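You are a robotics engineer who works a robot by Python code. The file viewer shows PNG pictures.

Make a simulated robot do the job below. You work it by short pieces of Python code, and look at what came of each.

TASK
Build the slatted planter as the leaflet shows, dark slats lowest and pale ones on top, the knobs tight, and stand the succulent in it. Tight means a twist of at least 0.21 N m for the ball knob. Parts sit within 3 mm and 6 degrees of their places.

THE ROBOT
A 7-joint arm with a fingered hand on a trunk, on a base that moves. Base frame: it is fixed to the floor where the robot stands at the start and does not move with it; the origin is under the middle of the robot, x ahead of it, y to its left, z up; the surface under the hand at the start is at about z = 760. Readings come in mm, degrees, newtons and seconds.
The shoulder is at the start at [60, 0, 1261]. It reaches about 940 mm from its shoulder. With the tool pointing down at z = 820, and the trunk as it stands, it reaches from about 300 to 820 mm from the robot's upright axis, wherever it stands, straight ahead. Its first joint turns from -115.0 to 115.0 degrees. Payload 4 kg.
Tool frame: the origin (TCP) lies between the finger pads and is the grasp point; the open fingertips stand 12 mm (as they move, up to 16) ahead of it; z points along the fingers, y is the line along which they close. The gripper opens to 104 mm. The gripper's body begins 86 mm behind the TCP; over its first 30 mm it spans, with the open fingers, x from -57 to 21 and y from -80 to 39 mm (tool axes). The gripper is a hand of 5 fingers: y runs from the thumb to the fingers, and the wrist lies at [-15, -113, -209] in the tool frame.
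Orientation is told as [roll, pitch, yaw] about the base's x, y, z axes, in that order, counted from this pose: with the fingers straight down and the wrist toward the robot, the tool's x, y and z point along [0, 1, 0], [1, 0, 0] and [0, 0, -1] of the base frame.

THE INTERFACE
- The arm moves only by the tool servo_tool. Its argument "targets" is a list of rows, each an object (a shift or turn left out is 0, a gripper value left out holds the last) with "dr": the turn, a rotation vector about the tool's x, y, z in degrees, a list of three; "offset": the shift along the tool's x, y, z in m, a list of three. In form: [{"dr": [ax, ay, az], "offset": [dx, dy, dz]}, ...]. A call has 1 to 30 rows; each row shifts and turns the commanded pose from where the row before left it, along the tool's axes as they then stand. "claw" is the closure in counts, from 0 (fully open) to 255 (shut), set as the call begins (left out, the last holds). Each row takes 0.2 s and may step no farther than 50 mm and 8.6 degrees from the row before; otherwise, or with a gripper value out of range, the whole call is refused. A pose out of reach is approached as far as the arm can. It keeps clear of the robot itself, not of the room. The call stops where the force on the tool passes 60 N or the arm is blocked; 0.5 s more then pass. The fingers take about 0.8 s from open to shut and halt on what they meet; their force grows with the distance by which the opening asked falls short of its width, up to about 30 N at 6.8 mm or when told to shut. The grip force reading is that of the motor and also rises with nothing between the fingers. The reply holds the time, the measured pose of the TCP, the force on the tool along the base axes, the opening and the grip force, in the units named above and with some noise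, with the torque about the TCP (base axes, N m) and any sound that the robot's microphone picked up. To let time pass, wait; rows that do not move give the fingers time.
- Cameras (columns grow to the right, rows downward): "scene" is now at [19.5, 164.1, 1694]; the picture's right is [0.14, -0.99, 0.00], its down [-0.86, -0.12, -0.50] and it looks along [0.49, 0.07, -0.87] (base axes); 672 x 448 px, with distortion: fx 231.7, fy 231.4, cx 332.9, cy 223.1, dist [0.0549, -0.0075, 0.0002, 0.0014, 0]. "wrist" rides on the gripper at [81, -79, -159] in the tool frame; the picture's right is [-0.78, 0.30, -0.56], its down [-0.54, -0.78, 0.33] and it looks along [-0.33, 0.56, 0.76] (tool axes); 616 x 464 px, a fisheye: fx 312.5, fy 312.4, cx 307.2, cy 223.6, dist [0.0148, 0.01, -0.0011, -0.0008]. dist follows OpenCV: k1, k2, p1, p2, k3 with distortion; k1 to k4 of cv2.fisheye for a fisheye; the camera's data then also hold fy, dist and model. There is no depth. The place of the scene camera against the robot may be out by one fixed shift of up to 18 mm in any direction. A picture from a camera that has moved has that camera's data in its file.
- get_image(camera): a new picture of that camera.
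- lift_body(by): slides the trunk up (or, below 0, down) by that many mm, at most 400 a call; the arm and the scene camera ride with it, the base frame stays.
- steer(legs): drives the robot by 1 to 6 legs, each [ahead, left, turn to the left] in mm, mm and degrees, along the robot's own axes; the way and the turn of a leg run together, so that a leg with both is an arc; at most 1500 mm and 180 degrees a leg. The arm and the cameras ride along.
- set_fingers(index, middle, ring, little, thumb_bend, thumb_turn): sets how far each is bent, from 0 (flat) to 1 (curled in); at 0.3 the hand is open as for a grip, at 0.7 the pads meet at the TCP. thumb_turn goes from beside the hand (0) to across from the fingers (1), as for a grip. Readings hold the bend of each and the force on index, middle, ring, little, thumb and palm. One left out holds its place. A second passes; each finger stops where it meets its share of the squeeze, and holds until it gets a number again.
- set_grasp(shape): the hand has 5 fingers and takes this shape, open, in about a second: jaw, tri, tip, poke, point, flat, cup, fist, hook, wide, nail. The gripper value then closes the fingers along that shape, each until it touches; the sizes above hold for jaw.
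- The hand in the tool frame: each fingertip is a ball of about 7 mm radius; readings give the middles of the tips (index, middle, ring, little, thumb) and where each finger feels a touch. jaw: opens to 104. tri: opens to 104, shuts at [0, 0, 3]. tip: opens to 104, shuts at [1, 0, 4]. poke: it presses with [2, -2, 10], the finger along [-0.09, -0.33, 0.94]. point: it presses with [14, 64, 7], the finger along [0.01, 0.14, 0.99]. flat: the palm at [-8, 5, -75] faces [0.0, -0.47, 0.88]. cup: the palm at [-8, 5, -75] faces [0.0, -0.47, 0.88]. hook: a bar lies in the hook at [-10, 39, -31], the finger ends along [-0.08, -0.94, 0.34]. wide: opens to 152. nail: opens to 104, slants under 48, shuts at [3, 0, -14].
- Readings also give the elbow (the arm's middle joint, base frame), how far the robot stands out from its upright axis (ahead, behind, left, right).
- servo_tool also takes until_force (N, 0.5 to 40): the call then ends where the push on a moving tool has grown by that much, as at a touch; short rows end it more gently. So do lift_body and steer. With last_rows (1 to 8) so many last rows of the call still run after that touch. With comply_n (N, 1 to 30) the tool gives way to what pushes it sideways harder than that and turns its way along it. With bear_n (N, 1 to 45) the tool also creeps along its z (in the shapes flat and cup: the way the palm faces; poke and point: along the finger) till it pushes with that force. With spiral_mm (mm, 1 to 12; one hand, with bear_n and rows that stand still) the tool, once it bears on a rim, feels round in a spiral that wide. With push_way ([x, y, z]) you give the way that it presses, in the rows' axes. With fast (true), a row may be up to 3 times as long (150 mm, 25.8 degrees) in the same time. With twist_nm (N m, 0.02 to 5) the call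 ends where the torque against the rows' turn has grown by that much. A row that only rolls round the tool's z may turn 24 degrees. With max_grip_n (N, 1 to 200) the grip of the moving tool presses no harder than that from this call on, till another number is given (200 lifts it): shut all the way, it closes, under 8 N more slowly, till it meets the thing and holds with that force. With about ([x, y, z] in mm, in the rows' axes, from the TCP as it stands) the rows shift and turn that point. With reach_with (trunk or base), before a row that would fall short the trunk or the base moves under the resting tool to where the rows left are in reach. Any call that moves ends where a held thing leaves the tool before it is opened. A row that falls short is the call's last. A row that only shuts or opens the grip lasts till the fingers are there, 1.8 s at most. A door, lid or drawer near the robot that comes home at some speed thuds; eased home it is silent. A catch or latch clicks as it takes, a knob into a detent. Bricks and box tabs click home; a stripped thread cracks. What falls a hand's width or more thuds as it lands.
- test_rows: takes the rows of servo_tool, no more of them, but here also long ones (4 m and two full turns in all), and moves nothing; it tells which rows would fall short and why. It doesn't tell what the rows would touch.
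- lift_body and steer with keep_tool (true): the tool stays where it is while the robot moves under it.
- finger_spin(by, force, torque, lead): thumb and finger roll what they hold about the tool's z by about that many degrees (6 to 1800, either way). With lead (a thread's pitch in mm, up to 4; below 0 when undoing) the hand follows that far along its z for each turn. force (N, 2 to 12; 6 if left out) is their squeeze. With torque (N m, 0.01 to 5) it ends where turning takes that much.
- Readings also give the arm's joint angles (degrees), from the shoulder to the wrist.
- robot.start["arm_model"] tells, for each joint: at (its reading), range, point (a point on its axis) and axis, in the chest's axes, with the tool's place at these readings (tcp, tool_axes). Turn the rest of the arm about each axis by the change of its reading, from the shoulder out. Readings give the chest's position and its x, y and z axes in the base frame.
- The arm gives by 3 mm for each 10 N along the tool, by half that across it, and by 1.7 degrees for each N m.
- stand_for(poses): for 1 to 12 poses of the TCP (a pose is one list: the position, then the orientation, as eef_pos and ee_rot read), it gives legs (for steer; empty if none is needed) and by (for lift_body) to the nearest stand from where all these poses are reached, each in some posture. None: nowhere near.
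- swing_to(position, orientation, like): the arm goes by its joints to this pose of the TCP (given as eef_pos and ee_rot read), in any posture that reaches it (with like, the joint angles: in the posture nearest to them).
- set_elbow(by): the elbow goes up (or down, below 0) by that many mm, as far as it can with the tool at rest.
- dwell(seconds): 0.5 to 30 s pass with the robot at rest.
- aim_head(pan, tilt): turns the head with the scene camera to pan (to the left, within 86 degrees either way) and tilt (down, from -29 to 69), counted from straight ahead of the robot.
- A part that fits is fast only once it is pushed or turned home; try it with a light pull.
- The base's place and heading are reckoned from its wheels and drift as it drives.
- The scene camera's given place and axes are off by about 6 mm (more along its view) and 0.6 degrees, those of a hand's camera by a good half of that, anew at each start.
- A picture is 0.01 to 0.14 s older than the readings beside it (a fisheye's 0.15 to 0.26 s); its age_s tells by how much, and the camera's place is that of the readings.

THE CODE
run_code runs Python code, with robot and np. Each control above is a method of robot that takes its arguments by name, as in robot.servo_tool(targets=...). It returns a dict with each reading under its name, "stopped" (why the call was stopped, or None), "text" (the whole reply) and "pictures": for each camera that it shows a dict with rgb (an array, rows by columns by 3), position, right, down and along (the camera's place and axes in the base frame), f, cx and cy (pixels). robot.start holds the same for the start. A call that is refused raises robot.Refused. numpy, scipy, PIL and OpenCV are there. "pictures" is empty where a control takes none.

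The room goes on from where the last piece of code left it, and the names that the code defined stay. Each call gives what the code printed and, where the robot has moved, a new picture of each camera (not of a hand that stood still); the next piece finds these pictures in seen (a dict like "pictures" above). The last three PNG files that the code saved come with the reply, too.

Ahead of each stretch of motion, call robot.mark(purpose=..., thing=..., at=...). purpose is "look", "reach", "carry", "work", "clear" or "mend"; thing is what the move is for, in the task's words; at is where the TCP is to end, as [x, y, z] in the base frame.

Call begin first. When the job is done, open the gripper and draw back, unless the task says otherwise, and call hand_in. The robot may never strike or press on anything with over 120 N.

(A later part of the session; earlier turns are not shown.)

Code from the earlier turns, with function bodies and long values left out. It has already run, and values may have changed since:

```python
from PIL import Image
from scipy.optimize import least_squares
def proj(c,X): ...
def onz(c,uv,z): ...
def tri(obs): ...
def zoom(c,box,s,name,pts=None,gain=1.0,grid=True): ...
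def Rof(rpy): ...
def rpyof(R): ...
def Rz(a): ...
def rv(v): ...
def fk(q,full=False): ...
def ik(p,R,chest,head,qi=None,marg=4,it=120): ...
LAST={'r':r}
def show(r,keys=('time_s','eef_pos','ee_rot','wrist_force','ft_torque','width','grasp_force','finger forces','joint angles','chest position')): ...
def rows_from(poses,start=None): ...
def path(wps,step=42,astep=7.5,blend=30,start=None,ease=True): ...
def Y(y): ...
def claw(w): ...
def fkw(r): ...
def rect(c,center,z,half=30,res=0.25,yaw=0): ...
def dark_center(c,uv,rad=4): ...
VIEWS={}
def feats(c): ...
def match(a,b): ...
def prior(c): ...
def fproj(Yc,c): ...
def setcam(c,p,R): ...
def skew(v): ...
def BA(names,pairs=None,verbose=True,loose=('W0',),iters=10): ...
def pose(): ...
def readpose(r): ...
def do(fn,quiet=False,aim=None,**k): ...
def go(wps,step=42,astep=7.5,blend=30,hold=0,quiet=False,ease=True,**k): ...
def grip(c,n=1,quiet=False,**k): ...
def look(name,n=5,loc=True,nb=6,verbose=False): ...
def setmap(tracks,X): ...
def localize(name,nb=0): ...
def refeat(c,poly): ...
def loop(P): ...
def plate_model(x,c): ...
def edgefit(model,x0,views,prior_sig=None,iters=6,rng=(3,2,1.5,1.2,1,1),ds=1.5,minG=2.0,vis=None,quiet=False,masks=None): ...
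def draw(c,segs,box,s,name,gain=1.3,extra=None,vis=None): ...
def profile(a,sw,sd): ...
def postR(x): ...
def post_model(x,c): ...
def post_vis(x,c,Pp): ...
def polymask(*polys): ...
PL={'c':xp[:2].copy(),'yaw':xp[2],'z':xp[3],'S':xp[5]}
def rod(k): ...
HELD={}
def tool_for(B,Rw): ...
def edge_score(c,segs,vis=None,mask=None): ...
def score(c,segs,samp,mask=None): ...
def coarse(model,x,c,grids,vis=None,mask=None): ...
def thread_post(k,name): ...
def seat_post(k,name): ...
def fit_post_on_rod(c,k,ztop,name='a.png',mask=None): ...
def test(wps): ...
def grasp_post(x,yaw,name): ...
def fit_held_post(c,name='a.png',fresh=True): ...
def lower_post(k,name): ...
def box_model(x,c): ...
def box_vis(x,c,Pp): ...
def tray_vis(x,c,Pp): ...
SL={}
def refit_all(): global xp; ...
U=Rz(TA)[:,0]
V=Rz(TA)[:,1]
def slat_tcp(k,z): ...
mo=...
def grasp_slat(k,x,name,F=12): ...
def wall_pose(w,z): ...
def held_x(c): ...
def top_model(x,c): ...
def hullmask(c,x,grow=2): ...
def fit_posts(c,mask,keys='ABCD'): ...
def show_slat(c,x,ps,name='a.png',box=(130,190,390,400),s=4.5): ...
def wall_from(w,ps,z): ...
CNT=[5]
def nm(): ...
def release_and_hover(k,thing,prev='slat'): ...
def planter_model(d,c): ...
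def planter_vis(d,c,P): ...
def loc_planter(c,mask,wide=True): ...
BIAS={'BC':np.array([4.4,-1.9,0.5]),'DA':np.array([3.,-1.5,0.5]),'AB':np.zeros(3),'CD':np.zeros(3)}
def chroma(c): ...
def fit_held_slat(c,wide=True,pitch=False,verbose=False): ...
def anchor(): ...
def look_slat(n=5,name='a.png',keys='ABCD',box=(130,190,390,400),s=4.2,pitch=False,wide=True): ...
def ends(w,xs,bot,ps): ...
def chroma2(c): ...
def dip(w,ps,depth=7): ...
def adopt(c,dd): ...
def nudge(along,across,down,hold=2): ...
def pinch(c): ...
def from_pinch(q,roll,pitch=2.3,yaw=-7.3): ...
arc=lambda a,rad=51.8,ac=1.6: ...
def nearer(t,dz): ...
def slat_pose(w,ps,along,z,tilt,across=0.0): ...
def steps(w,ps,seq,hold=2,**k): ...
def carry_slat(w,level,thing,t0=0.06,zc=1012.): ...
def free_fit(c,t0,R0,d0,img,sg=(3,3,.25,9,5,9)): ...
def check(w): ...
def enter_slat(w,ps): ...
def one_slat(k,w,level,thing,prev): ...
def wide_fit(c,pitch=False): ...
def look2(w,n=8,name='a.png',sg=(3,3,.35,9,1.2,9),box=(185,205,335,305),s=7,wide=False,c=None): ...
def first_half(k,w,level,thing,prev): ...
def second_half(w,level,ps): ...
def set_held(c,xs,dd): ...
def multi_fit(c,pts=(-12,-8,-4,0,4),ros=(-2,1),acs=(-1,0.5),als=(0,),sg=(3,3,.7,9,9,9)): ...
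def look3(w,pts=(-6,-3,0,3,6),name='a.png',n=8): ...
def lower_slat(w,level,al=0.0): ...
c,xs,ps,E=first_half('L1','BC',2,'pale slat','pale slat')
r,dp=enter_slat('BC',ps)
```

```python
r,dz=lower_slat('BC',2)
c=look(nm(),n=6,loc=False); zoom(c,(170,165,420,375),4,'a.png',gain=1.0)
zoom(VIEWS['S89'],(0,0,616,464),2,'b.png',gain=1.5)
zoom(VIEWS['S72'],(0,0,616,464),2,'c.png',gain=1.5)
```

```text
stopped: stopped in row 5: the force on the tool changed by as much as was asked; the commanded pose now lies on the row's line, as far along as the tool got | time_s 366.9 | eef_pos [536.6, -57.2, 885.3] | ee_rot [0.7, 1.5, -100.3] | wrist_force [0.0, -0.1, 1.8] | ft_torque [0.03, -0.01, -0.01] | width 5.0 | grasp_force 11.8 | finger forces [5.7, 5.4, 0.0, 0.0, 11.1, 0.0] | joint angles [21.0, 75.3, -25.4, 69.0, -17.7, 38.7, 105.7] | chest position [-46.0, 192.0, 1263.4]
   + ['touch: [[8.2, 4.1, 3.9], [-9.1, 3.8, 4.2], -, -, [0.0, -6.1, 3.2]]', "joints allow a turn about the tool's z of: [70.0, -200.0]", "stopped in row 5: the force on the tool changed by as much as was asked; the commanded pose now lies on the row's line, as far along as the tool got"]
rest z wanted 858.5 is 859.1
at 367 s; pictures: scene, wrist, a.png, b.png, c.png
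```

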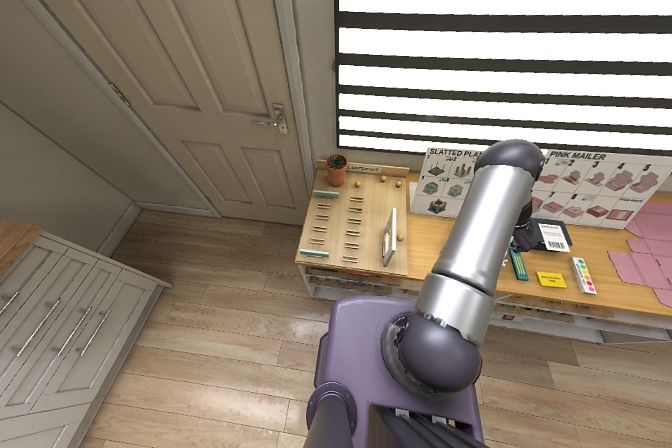

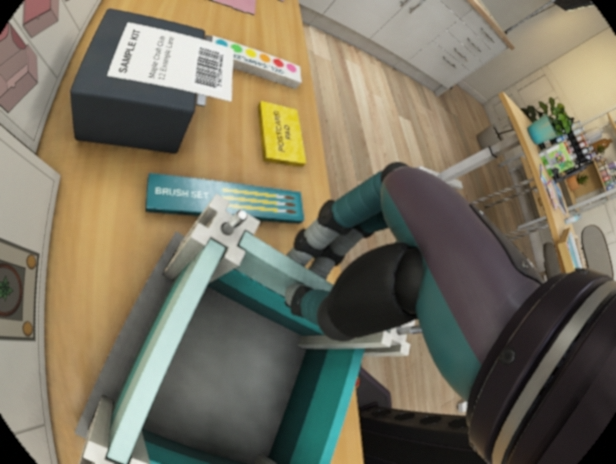

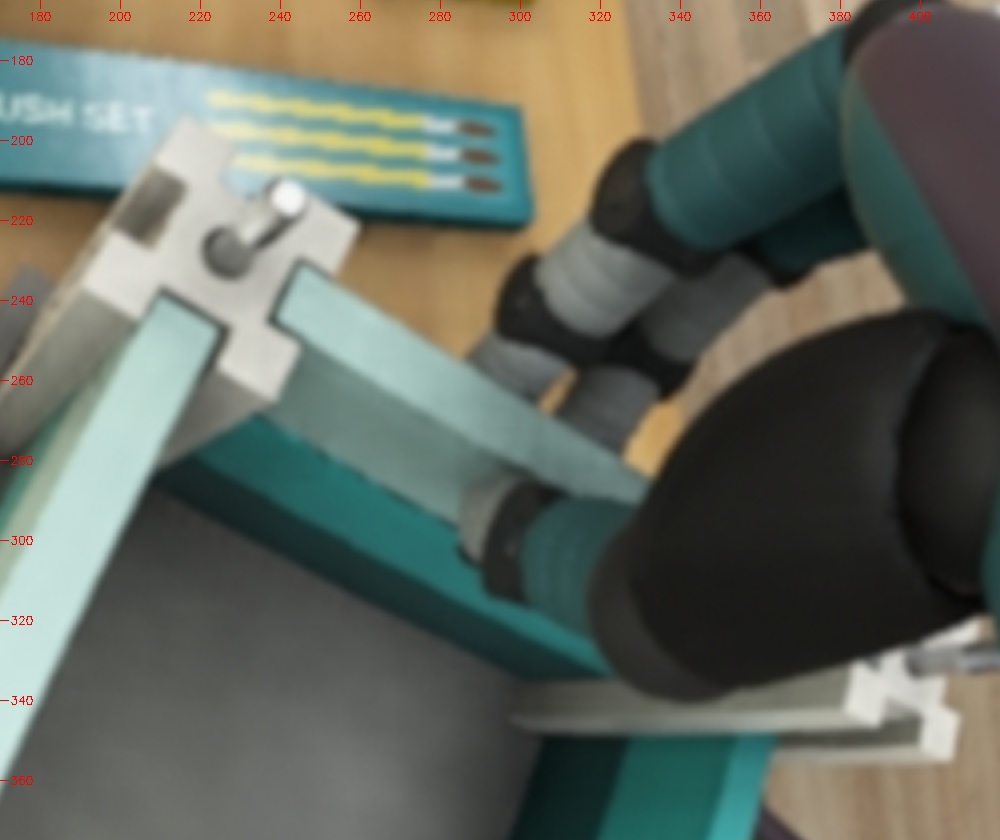

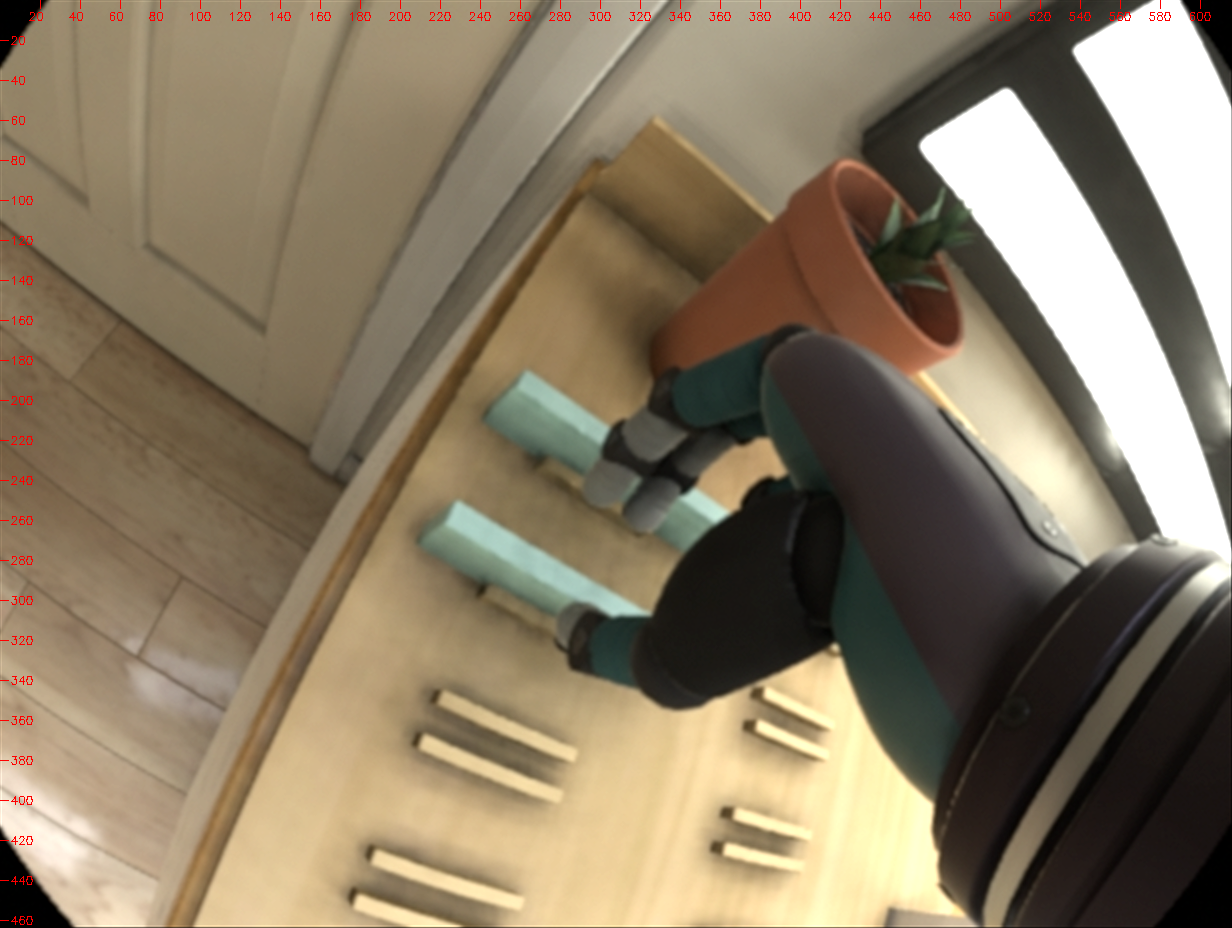

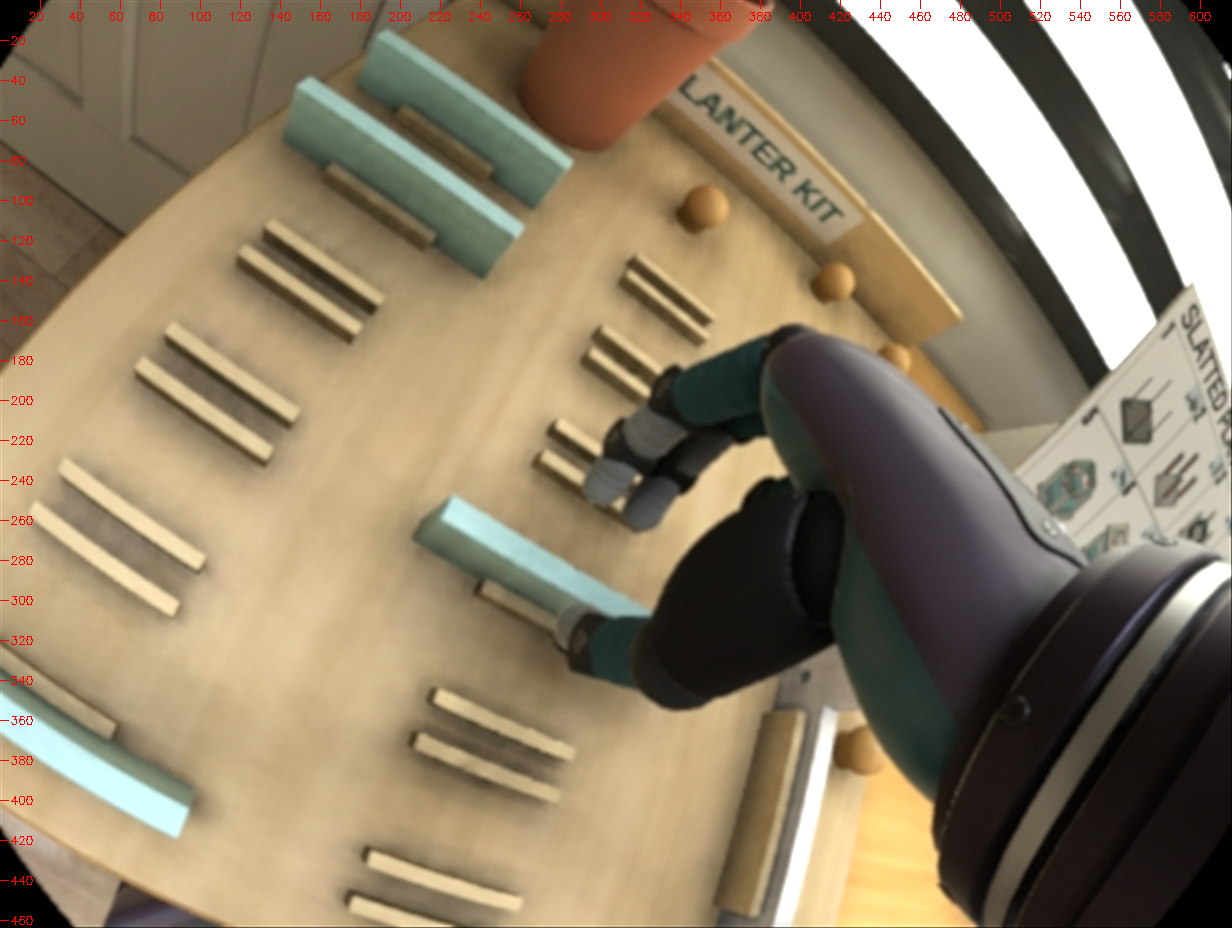

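```python
for k,c in VIEWS.items():
    if 'tp' in c:
        u=proj(c,np.array([[624,700,895.],[624,700,775.]]))
        if (u>0).all() and (u[:,0]<616).all() and (u[:,1]<464).all(): print(k,c['tp'].round(0),u.round(0).tolist())
```

```text
W1 [ 421.  267. 1083.] [[145.0, 18.0], [133.0, 67.0]]
W25 [658. 474. 925.] [[79.0, 67.0], [80.0, 149.0]]
W26 [661. 470. 867.] [[76.0, 1.0], [73.0, 113.0]]
S1 [497. 542. 838.] [[303.0, 3.0], [239.0, 92.0]]
S6 [556. 560. 838.] [[271.0, 23.0], [207.0, 125.0]]
S46 [387. 665. 839.] [[432.0, 89.0], [359.0, 143.0]]
S47 [389. 662. 800.] [[459.0, 67.0], [379.0, 125.0]]
S57 [331. 645. 838.] [[432.0, 64.0], [367.0, 115.0]]
S58 [330. 644. 799.] [[456.0, 48.0], [386.0, 101.0]]
S65 [270. 623. 843.] [[429.0, 49.0], [372.0, 96.0]]
S66 [271. 625. 800.] [[451.0, 34.0], [389.0, 83.0]]
S89 [448. 686. 840.] [[432.0, 122.0], [349.0, 177.0]]
S90 [447. 682. 800.] [[465.0, 97.0], [372.0, 159.0]]
at 367 s; pictures: none, as the robot has not moved
```

```python
def circ(cx,cy,z,r,a0=0,a1=360,n=24):
    a=np.radians(np.linspace(a0,a1,n+1)); P=np.c_[cx+r*np.cos(a),cy+r*np.sin(a),np.full(n+1,z)]; return [(P[i],P[i+1]) for i in range(n)]
def sil(cx,cy,z0,r0,z1,r1,c):
    d=c['position']-[cx,cy,0]; az=np.arctan2(d[1],d[0]); D=np.hypot(d[0],d[1]); rc=r0+(r1-r0)*(d[2]-z0)/(z1-z0); h=np.arccos(np.clip(rc/D,-1,1)); out=[]
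    for s in (1,-1):
        e=np.array([np.cos(az+s*h),np.sin(az+s*h),0]); out.append(([cx,cy,z0]+r0*e,[cx,cy,z1]+r1*e))
    return out,np.degrees(az),np.degrees(h)
def pot_model(x,c):
    cx,cy,zt,rt,hc,rc,rb,ri,rcl=x
    s1,az,h=sil(cx,cy,772,rb,zt-hc,rc,c); s2,az,h2=sil(cx,cy,zt-hc,rcl,zt,rt,c)
    return circ(cx,cy,zt,rt)+circ(cx,cy,zt,ri)+circ(cx,cy,zt-hc,rcl,az-h2,az+h2,10)+circ(cx,cy,772,rb,az-h,az+h,10)+s1+s2
c=VIEWS['S89']; c2=VIEWS['S46']
print(tri([(c,(421,79))]+[(c,(421,79))]) if False else '')
for zt in (885,895,905): print(zt,onz(c,[(420,80),(480,168),(416,100),(440,150)],zt).round(0).tolist())
x0=np.array([624,700,895,47,24,43,31,43,46.])
ims=[]
for k in ['S89','S90','S46','W25']:
    c=VIEWS[k]; u=proj(c,np.array([624,700,845.]))[0].round().astype(int); b=(u[0]-100,u[1]-85,u[0]+100,u[1]+85)
    ims.append(draw(c,pot_model(x0,c),b,3,None,gain=1.6))
Image.fromarray(np.vstack([np.hstack(ims[:2]),np.hstack(ims[2:])])).save('a.png')
```

```text
885 [[703.0, 737.0, 885.0], [697.0, 614.0, 885.0], [651.0, 723.0, 885.0], [623.0, 673.0, 885.0]]
895 [[672.0, 737.0, 895.0], [666.0, 624.0, 895.0], [625.0, 725.0, 895.0], [599.0, 679.0, 895.0]]
905 [[641.0, 737.0, 905.0], [636.0, 635.0, 905.0], [598.0, 726.0, 905.0], [575.0, 684.0, 905.0]]
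at 367 s; pictures: a.png
```

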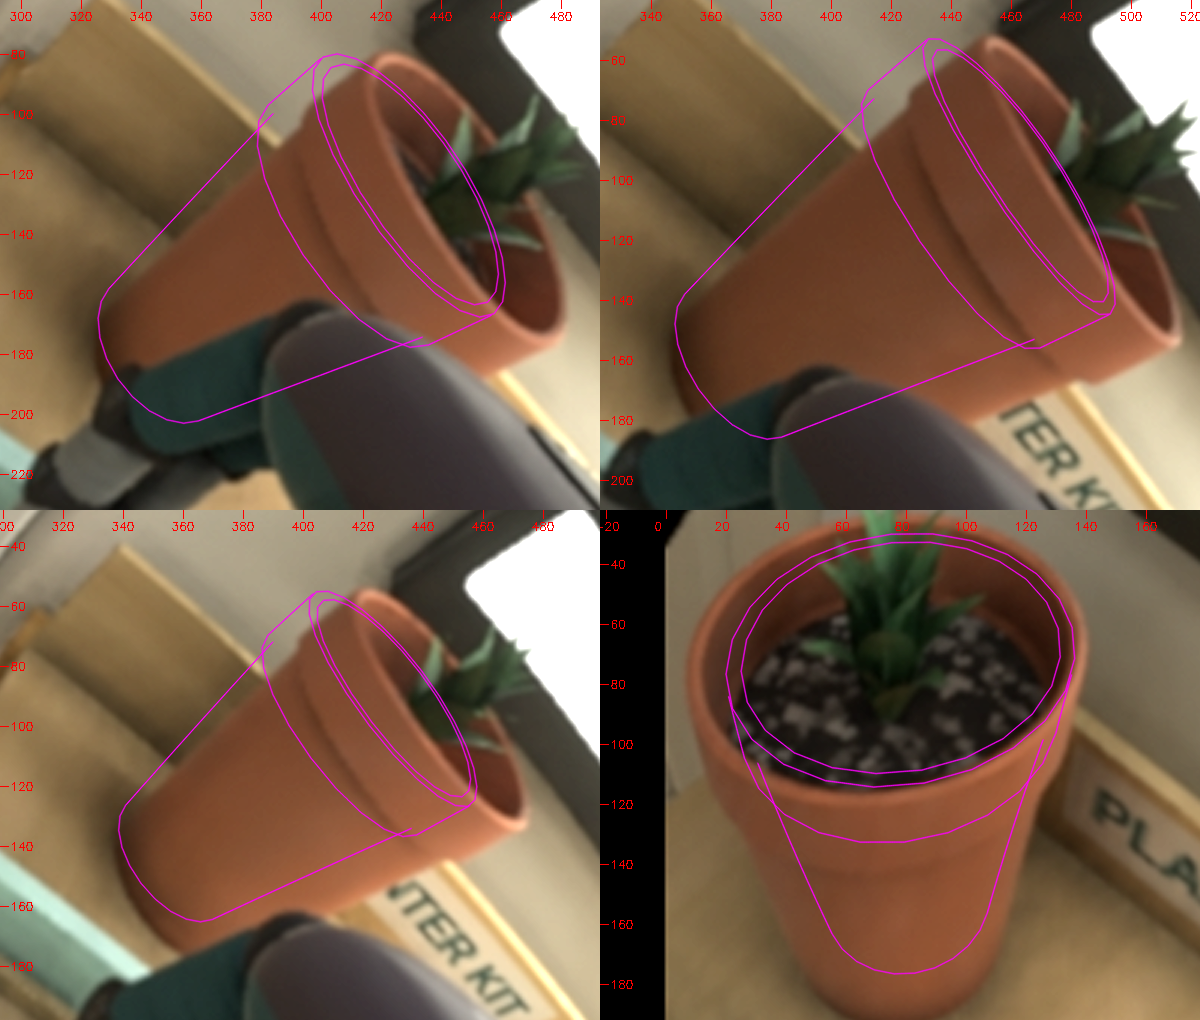

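```python
pts={'S89':[(418,90),(425,79),(450,103),(481,160),(472,176),(436,136)],'S46':[(418,62),(423,54),(441,70),(475,128),(468,134),(436,104)],'W25':[(7,72),(141,66),(70,118),(20,102),(120,102),(30,36)]}
def rimres(x):
    out=[]
    for k,pp in pts.items():
        c=VIEWS[k]; a=np.linspace(0,2*np.pi,720); u=proj(c,np.c_[x[0]+x[3]*np.cos(a),x[1]+x[3]*np.sin(a),np.full(720,x[2])])
        for p in pp: out.append(np.linalg.norm(u-p,axis=1).min())
    return np.array(out)
sol=least_squares(rimres,[622,685,905,48],diff_step=1e-3,loss='soft_l1'); print(sol.x,sol.fun.round(1))
x0=np.array([*sol.x[:3],sol.x[3],24,44,32,sol.x[3]-3.5,sol.x[3]-1])
vs=[VIEWS[k] for k in ['S89','S90','S46','S47','W25','S57']]
xpot=edgefit(pot_model,x0,vs,prior_sig=[5,5,5,3,5,5,5,3,3],masks=[mo]*4+[None,mo],rng=(4,3,2,1.5,1.2,1.2),minG=1.2)
ims=[]
for k in ['S89','S90','S46','W25']:
    c=VIEWS[k]; u=proj(c,np.r_[xpot[:2],845.])[0].round().astype(int); b=(u[0]-100,u[1]-85,u[0]+100,u[1]+85)
    ims.append(draw(c,pot_model(xpot,c),b,3,None,gain=1.6))
Image.fromarray(np.vstack([np.hstack(ims[:2]),np.hstack(ims[2:])])).save('a.png')
print('pot u,v',xpot[:2]@U[:2],xpot[:2]@V[:2],' L0 tcp',slat_tcp('L0',800)@U,slat_tcp('L0',800)@V)
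```

```text
[616.66 688.53 910.87  49.36] [3.1 0.8 2.3 0.1 0.3 1.3 0.5 0.3 2.3 0.5 2.  3.9 1.5 0.4 0.5 0.8 0.5 2. ]
fit [616.26 688.37 911.31  47.34  26.78  46.58  38.27  47.22  50.04] sd [0.04 0.04 0.03 0.05 0.07 0.08 0.09 0.05 0.08] n 2002 mad 0.36
pot u,v 805.2182867664101 453.0456529957842  L0 tcp 705.5294556711299 503.3804626502456
at 367 s; pictures: a.png
```

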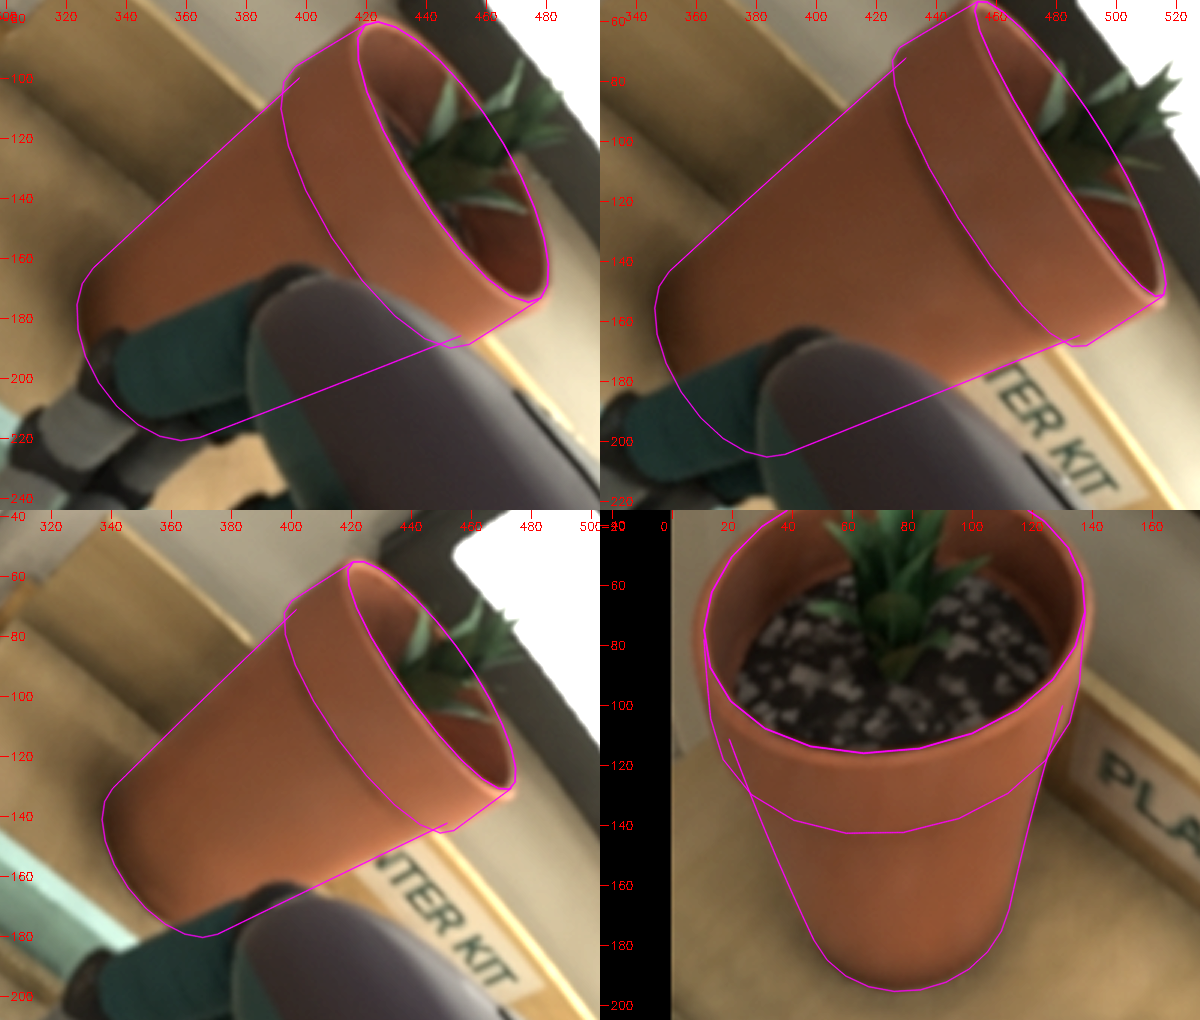

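```python
SL['L0'][:2]+=[0.5,0.1]
c,xs,ps,E=first_half('L0','DA',2,'pale slat','pale slat')
```

```text
stopped: None | time_s 374.8 | eef_pos [507.5, 703.2, 834.5] | ee_rot [-0.4, -0.2, 18.3] | wrist_force [-0.9, 0.0, 0.6] | ft_torque [-0.01, -0.05, -0.01] | width 32.0 | grasp_force 0.1 | finger forces [0.1, 0.0, 0.1, 0.0, 0.0, 0.1] | joint angles [-32.3, 84.7, -6.4, 51.5, -49.2, 18.3, 77.7] | chest position [-45.9, 195.7, 1264.4]
   + ["joints allow a turn about the tool's z of: [50.0, -30.0]"]
S98 n 0 inl 0 tcp [507.65 703.7  834.81] [-0.47 -0.22 18.41] corr [0. 0. 0. 0. 0. 0.]
fit [510.72 690.6  807.56   0.38  -0.01  18.9  120.2    9.33  35.6 ] sd [0.16 0.12 0.3  0.4  0.1  0.21 0.1  0.05 0.1 ] n 136 mad 0.17
stored [510.36 691.69 807.5 ]
colour of top [ 93 111 101]
S99 n 0 inl 0 tcp [505.83 703.83 800.28] [-0.07  0.45 19.08] corr [0. 0. 0. 0. 0. 0.]
slat top in tool [-12.41  -1.13  -7.4 ]
stopped: None | time_s 377.4 | eef_pos [507.3, 703.4, 799.9] | ee_rot [0.0, 0.3, 19.0] | wrist_force [1.9, 0.3, 0.0] | ft_torque [0.03, -0.03, 0.0] | width 5.1 | grasp_force 11.4 | finger forces [8.9, 4.8, 0.1, 0.0, 11.7, 0.0] | joint angles [-31.6, 89.9, -6.1, 46.7, -48.6, 17.5, 76.9] | chest position [-45.6, 195.8, 1264.4]
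   + ['mean force: [0.38, 0.04, 0.25]', 'touch: [[10.1, 4.1, 5.4], [-8.9, 2.8, 4.3], -, -, [-0.1, -7.3, 2.2]]', "joints allow a turn about the tool's z of: [40.0, -30.0]"]
[[10.2, 8.6, 5.9], [-9.3, 7.7, 2.8], [-24.8, -6.9, -58.8], [-35.8, -7.9, -65.2], [-0.1, -12.2, 3.0]]
fit [ 5.59 -0.2   1.9   0.09] sd [0.05 0.06 0.15 0.03] n 428 mad 0.25
  coarse [-3.6  1.   0.  -3.5  0.   5. ]
  rgb [-4.42  1.01  0.34 -2.93 -1.15  3.58] 170 0.2
  post D nv 9 n 266 mad 0.24 [479.97  99.89  -9.9 ] d [ 0.67 -0.41  0.6 ]
  post A nv 17 n 270 mad 0.17 [616.34  75.67  -8.55] d [ 0.14 -0.33  2.53]
  ends seen/hidden (across, along, up) [-3.93  3.23 25.25] [ 4.11  3.52 27.62]
at 383 s; pictures: scene, wrist, c.png
```

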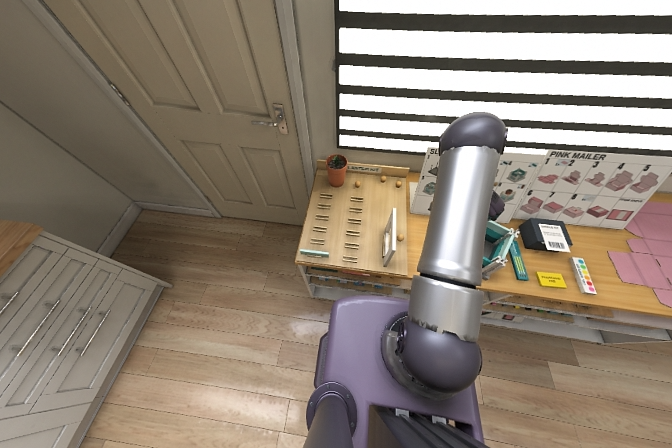

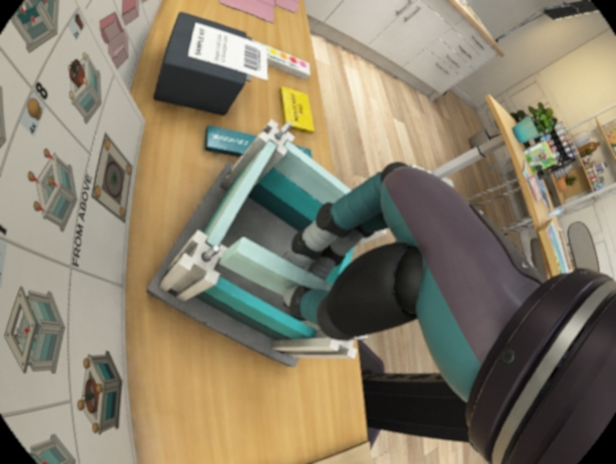

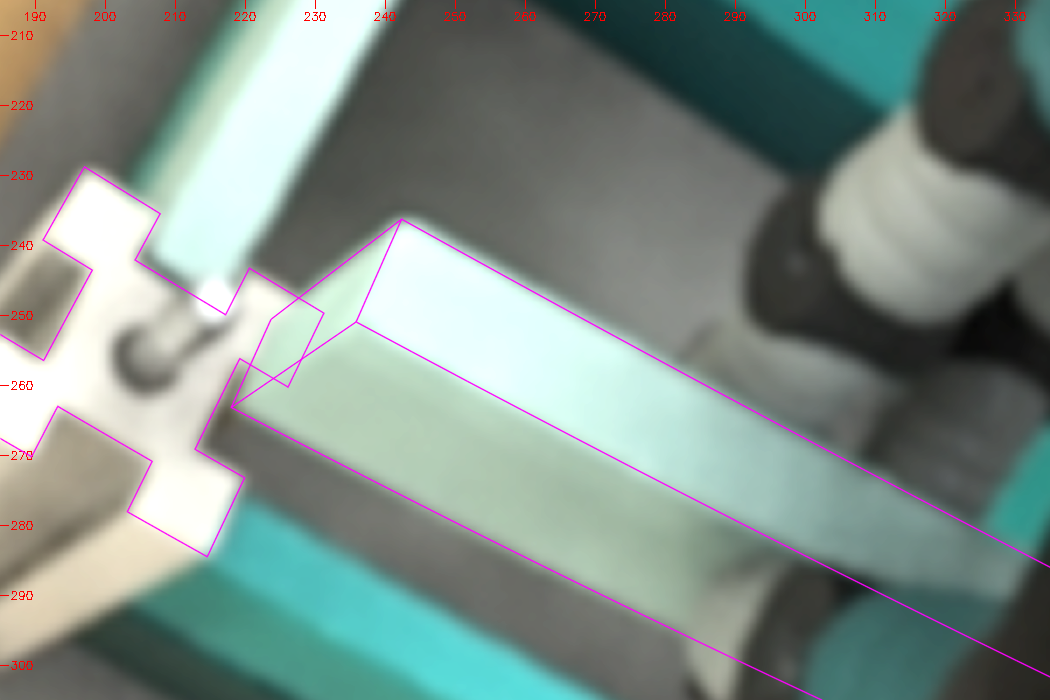

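```python
AL=-0.5
r,dp=enter_slat('DA',ps); print(dp,LAST['F'])
```

```text
fit [ 4.64 -1.5   0.36  0.06] sd [0.05 0.05 0.13 0.03] n 418 mad 0.27
  rgb [ 0.04  0.01  0.09 -0.49 -0.06 -0.07] 168 0.21
  post D nv 5 n 195 mad 0.25 [479.41  99.6  -10.95] d [ 0.11 -0.7  -0.45]
  post A nv 16 n 277 mad 0.19 [616.68  75.72  -8.72] d [ 0.48 -0.28  2.37]
  ends seen/hidden (across, along, up) [-1.85 -1.09  4.09] [-1.91 -1.08  4.99]
ran force across/along/up [ 0.87  0.26 -0.1 ] z 922.9
fit [ 5.46 -1.12  0.48  0.07] sd [0.05 0.05 0.12 0.03] n 432 mad 0.22
  rgb [ 0.06 -0.09  0.09 -0.52 -0.15 -0.04] 173 0.21
  post D nv 6 n 206 mad 0.27 [480.29  99.76  -8.84] d [ 0.99 -0.54  1.66]
  post A nv 15 n 275 mad 0.15 [616.54  75.73  -8.69] d [ 0.34 -0.27  2.4 ]
  ends seen/hidden (across, along, up) [-0.27 -0.82  2.38] [-0.25 -0.82  2.61]
ran force across/along/up [-0.06 -0.05 -0.09] z 916.2
fit [ 5.35 -0.73  1.48 -0.01] sd [0.04 0.05 0.12 0.03] n 438 mad 0.19
  rgb [-0.2   0.02  0.41  0.08 -0.34 -0.28] 175 0.25
  post D nv 7 n 222 mad 0.24 [479.93  99.77 -10.36] d [ 0.63 -0.53  0.14]
  post A nv 15 n 278 mad 0.18 [616.52  75.75  -8.67] d [ 0.32 -0.25  2.42]
  ends seen/hidden (across, along, up) [ 0.05 -0.58 -5.52] [-0.51 -0.58 -5.72]
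change in hand: pitch -0.2 yaw -0.2
-0.18994220730488348 [-0.06 -0.05 -0.09]
at 386 s; pictures: scene, wrist, a.png, b.png
```

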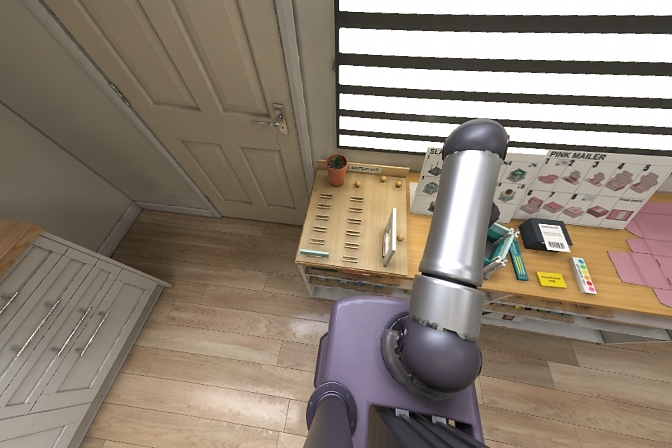

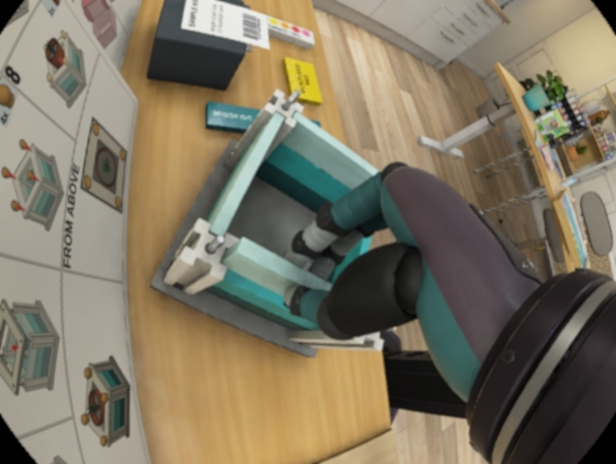

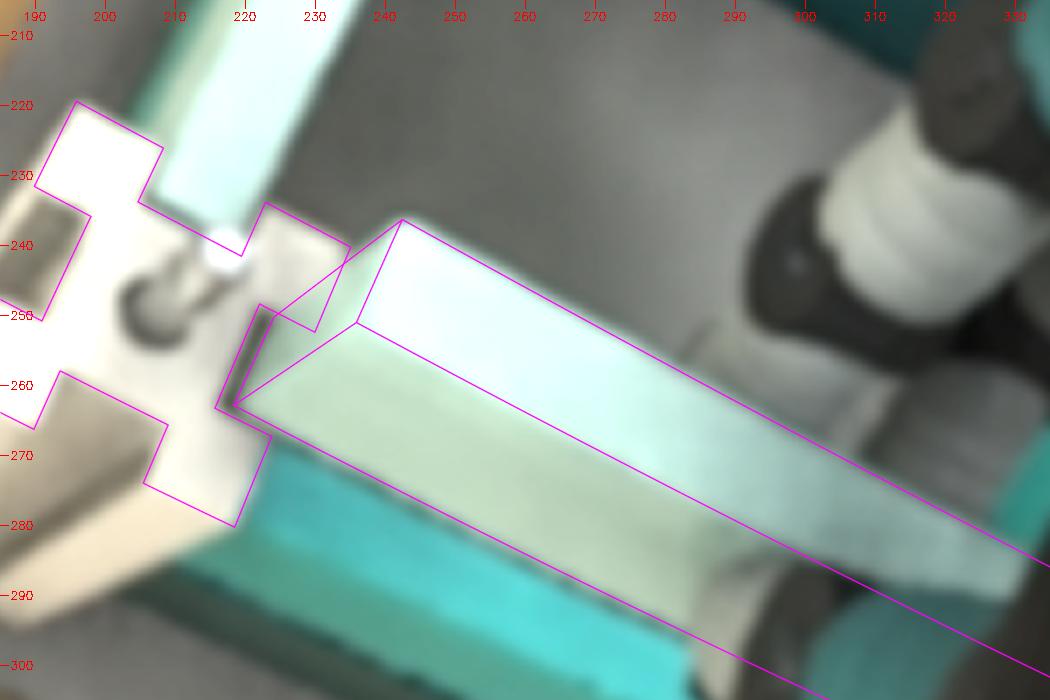

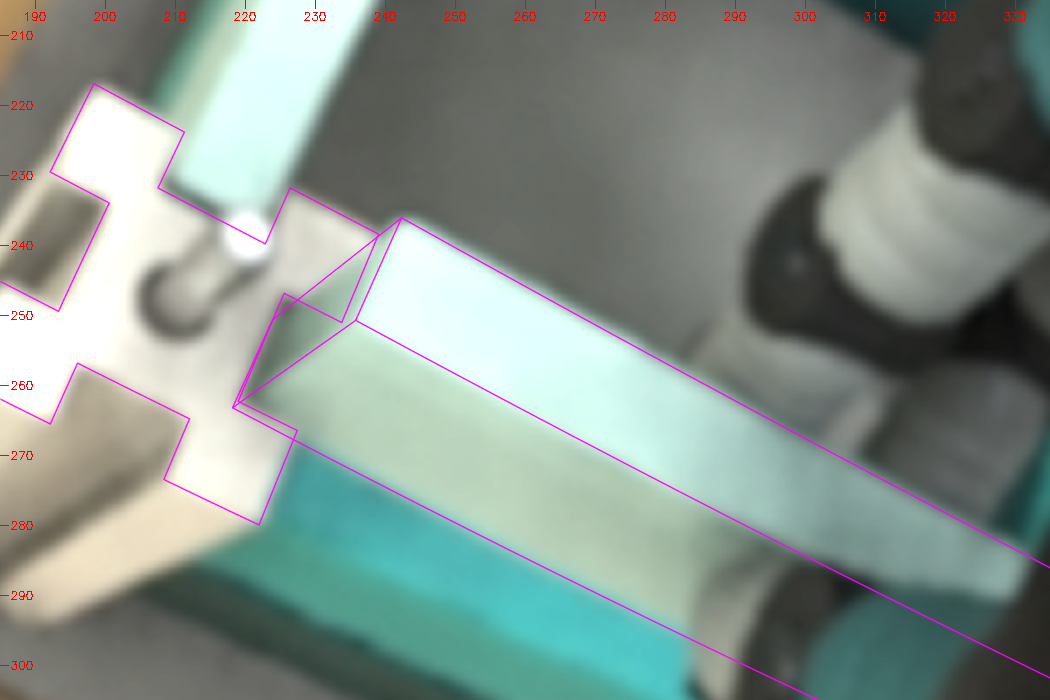

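```python
r,dz=lower_slat('DA',2)
c=look(nm(),n=4,loc=False); zoom(c,(170,165,420,375),4,'a.png',gain=1.0)
if abs(dz)<3:
    c,xs,ps,E=first_half('L5','CD',2,'pale slat','pale slat')
```

```text
stopped: stopped in row 5: the force on the tool changed by as much as was asked; the commanded pose now lies on the row's line, as far along as the tool got | time_s 388.2 | eef_pos [562.4, 79.8, 886.3] | ee_rot [1.4, 4.0, -103.1] | wrist_force [-0.8, 0.3, 0.8] | ft_torque [0.01, -0.04, 0.01] | width 3.3 | grasp_force 12.1 | finger forces [6.6, 5.0, 0.0, 0.0, 11.7, 0.1] | joint angles [9.0, 74.5, -22.9, 68.3, -13.8, 47.1, 115.8] | chest position [-45.6, 193.1, 1264.0]
   + ['touch: [[8.4, 3.6, 4.5], [-9.6, 4.3, 3.6], -, -, [-0.5, -6.3, 3.0]]', "joints allow a turn about the tool's z of: [80.0, -360.0]", "stopped in row 5: the force on the tool changed by as much as was asked; the commanded pose now lies on the row's line, as far along as the tool got"]
rest z wanted 858.5 is 859.5
stopped: None | time_s 396.1 | eef_pos [214.6, 605.5, 840.0] | ee_rot [-0.2, 0.1, 18.5] | wrist_force [-0.9, -0.3, 1.0] | ft_torque [-0.01, -0.02, 0.06] | width 31.2 | grasp_force 0.0 | finger forces [0.1, 0.1, 0.2, 0.1, 0.0, 0.0] | joint angles [-96.2, 84.9, -45.6, 107.3, -42.9, -12.3, 133.3] | chest position [-49.5, 195.3, 1262.0]
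   + ["joints allow a turn about the tool's z of: [160.0, -30.0]"]
S106 n 37 inl 30 tcp [213.78 604.51 841.26] [-0.2  -0.03 18.38] corr [-0.08 -0.96  0.28 -0.02 -0.    0.07]
fit [216.37 592.43 807.64   0.39  -0.03  18.92 120.2    9.38  35.6 ] sd [0.15 0.1  0.29 0.24 0.09 0.15 0.1  0.04 0.1 ] n 152 mad 0.18
stored [216.47 592.2  807.5 ]
colour of top [127 153 153]
S107 n 32 inl 28 tcp [212.95 606.74 800.54] [ 0.21  0.06 18.89] corr [ 0.04 -0.47  0.46 -0.02 -0.03  0.03]
slat top in tool [-14.37  -1.73  -7.38]
stopped: None | time_s 399.7 | eef_pos [213.1, 606.6, 799.9] | ee_rot [0.4, 0.1, 18.9] | wrist_force [1.4, 0.5, 0.2] | ft_torque [0.0, -0.03, -0.01] | width 6.2 | grasp_force 12.3 | finger forces [7.0, 4.9, 0.1, 0.0, 10.6, 0.1] | joint angles [-96.9, 92.2, -44.9, 102.9, -37.2, -13.5, 133.2] | chest position [-49.4, 195.4, 1262.0]
   + ['mean force: [0.53, 0.07, 0.12]', 'touch: [[9.1, 4.4, 4.2], [-8.5, 3.9, 4.1], -, -, [0.2, -6.0, 2.1]]', "joints allow a turn about the tool's z of: [160.0, -10.0]"]
[[8.6, 9.0, 5.0], [-9.1, 9.1, 4.1], [-24.1, -7.8, -61.2], [-36.0, -7.8, -67.4], [0.2, -11.3, 2.2]]
fit [-0.09  0.79  2.1   0.12] sd [0.06 0.06 0.13 0.03] n 447 mad 0.23
  coarse [-2.   1.   0.  -1.5  0.   2. ]
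  rgb [-2.68  1.08  0.35 -1.71 -0.44  1.34] 170 0.27
  post C nv 8 n 234 mad 0.23 [454.5  -36.72  -9.39] d [-0.05  0.03  0.11]
  post D nv 18 n 261 mad 0.14 [479.44 100.12  -9.98] d [ 0.14 -0.18  0.52]
  ends seen/hidden (across, along, up) [-2.59  2.16 26.75] [ 0.17  2.2  27.97]
at 405 s; pictures: scene, wrist, a.png, c.png
```

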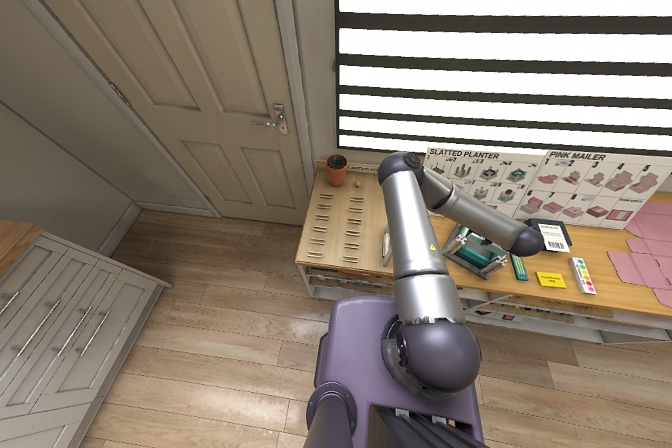

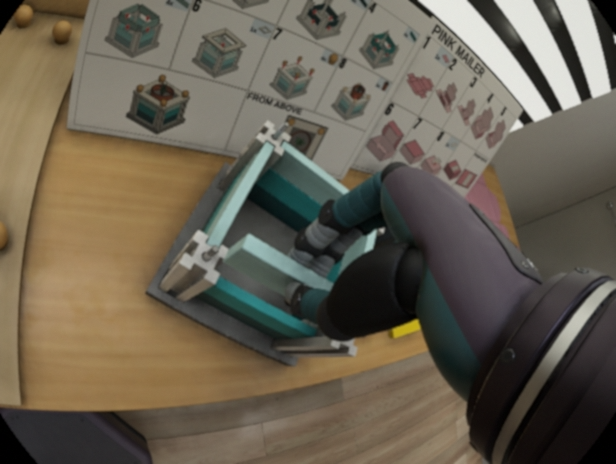

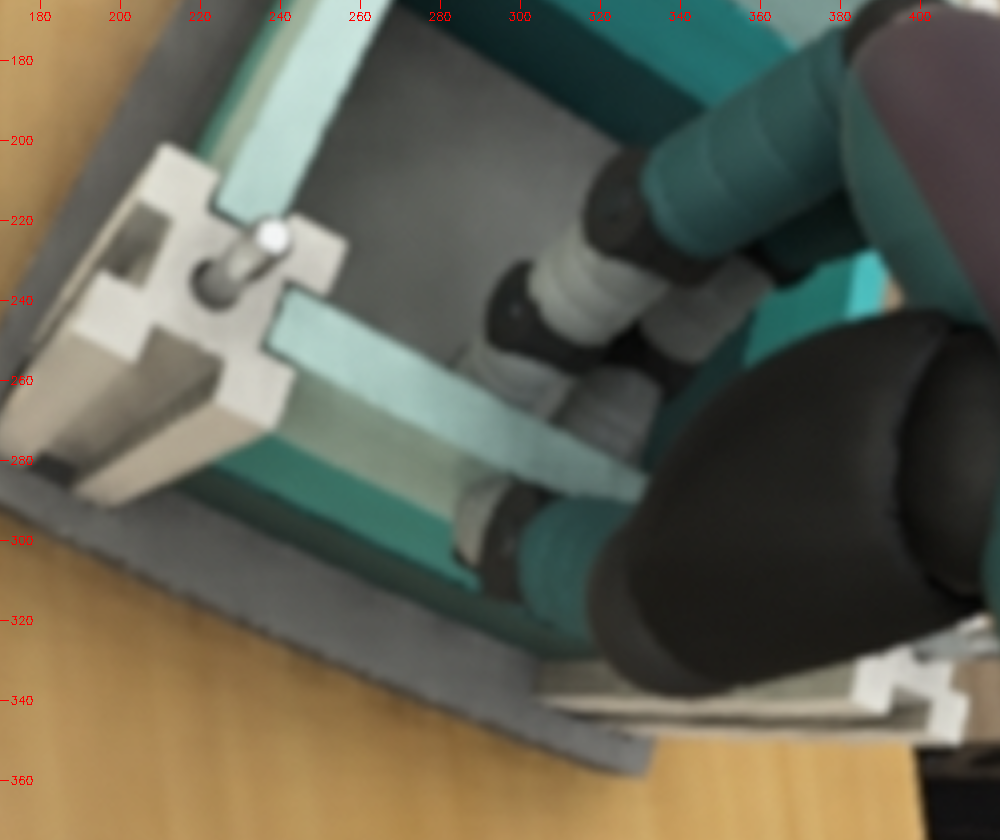

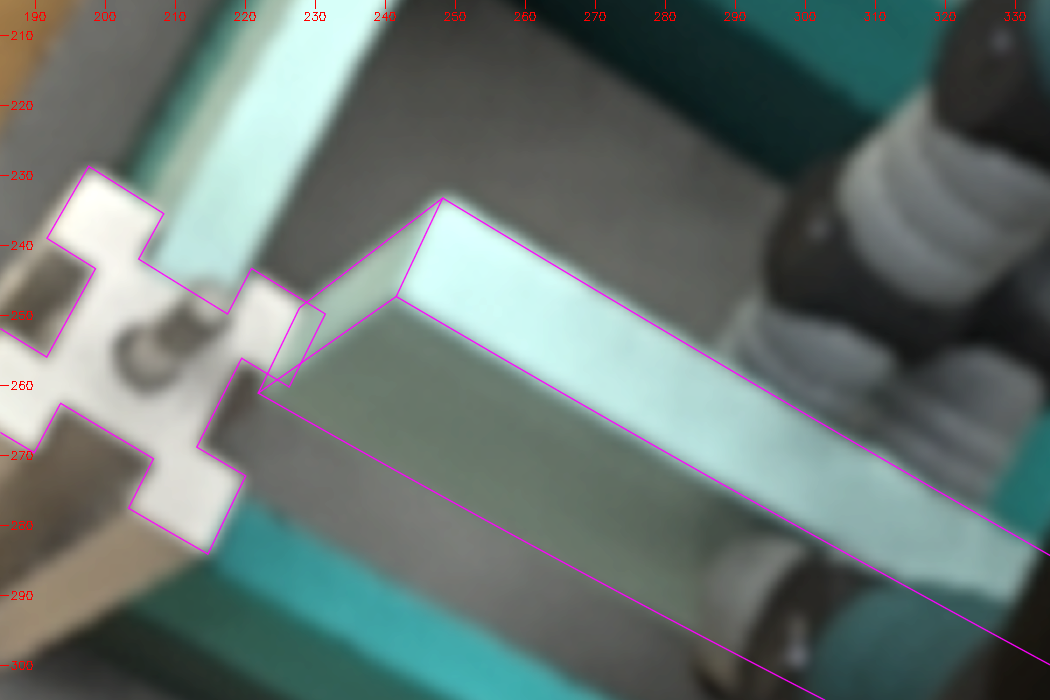

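```python
print(LAST['r']['text'])
AL=-0.4
r,dp=enter_slat('CD',ps); print(dp,LAST['F'])
```

```text
time_s: 405.3
eef_pos: [469.8, 48.3, 950.0]
ee_rot: [0.1, -0.4, -10.0]
wrist_force: [-0.2, 0.0, 0.6]
ft_torque: [0.03, 0.01, 0.0]
width: 5.8
grasp_force: 12.0
shape: tri
bend: [0.68, 0.69, 1.0, 1.0, 0.67, 1.0]
finger forces: [6.3, 4.5, 0.0, 0.1, 10.8, 0.1]
fingertips: [[8.4, 8.7, 3.7], [-7.4, 9.1, 4.4], [-26.3, -3.9, -67.0], [-37.6, -5.2, -70.5], [0.2, -11.3, 2.2]]
touch: [[7.7, 4.3, 3.7], [-8.2, 4.3, 3.2], -, -, [0.7, -5.2, 2.1]]
joint angles: [-9.5, 87.3, -69.1, 111.4, -44.3, -64.0, 90.2]
elbow: [314.9, 377.8, 1281.2]
joints allow a turn about the tool's z of: [40.0, -300.0]
trunk travel left (down, up): [-844.0, 146.0]
robot x, y, heading: [-50.8, 190.5, 18.9]
stands out: [488.0, 276.0, 276.0, 370.0]
chest position: [-46.9, 192.2, 1265.5]
chest axes: [[0.9458, 0.3247, -0.0017], [-0.3247, 0.9458, -0.0002], [0.0015, 0.0007, 1.0]]
head pan, tilt: [7.8, 60.1]
fit [-0.28 -0.19  0.83 -0.16] sd [0.05 0.05 0.12 0.03] n 435 mad 0.19
  rgb [-0.13 -0.03  0.11  0.55 -0.18  0.03] 168 0.19
  post C nv 8 n 209 mad 0.22 [454.76 -36.69  -9.23] d [0.21 0.06 0.27]
  post D nv 17 n 258 mad 0.17 [479.52 100.14  -9.91] d [ 0.22 -0.16  0.59]
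  ends seen/hidden (across, along, up) [-1.41 -0.56  4.9 ] [-0.79 -0.56  5.36]
ran force across/along/up [ 1.06 -0.22  0.5 ] z 923.6
fit [-0.05 -0.41  0.18  0.1 ] sd [0.05 0.05 0.12 0.03] n 450 mad 0.18
  rgb [-0.12 -0.02  0.11  0.51 -0.29 -0.01] 165 0.2
  post C nv 7 n 219 mad 0.24 [454.44 -36.77  -9.63] d [-0.11 -0.02 -0.13]
  post D nv 17 n 270 mad 0.19 [479.38 100.1   -9.96] d [ 0.08 -0.2   0.54]
  ends seen/hidden (across, along, up) [-0.88 -0.9   2.68] [-0.95 -0.9   2.92]
ran force across/along/up [ 0.63 -0.7  -0.4 ] z 923.1
fit [ 1.2  -0.06  0.44  0.07] sd [0.05 0.05 0.11 0.03] n 447 mad 0.25
  rgb [-0.13 -0.06  0.12  0.57 -0.41 -0.09] 162 0.23
  post C nv 8 n 242 mad 0.26 [454.32 -36.59  -9.2 ] d [-0.23  0.16  0.3 ]
  post D nv 17 n 285 mad 0.18 [479.29  99.99 -10.01] d [-0.01 -0.31  0.49]
  ends seen/hidden (across, along, up) [ 0.85 -0.65  2.19] [ 0.77 -0.65  2.43]
ran force across/along/up [-0.1   0.33 -0.16] z 916.4
fit [0.92 0.42 1.03 0.09] sd [0.05 0.05 0.11 0.03] n 469 mad 0.2
  rgb [-0.62  0.22  0.4  -0.1   0.44  0.09] 144 0.26
  post C nv 8 n 232 mad 0.19 [454.49 -36.78  -9.69] d [-0.06 -0.03 -0.19]
  post D nv 15 n 288 mad 0.17 [479.39 100.13 -10.24] d [ 0.09 -0.17  0.26]
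  ends seen/hidden (across, along, up) [ 0.61 -0.02 -4.44] [ 0.84 -0.01 -6.25]
change in hand: pitch 0.8 yaw 0.2
0.84908245258619 [-0.1   0.33 -0.16]
at 409 s; pictures: scene, wrist, a.png, b.png
```

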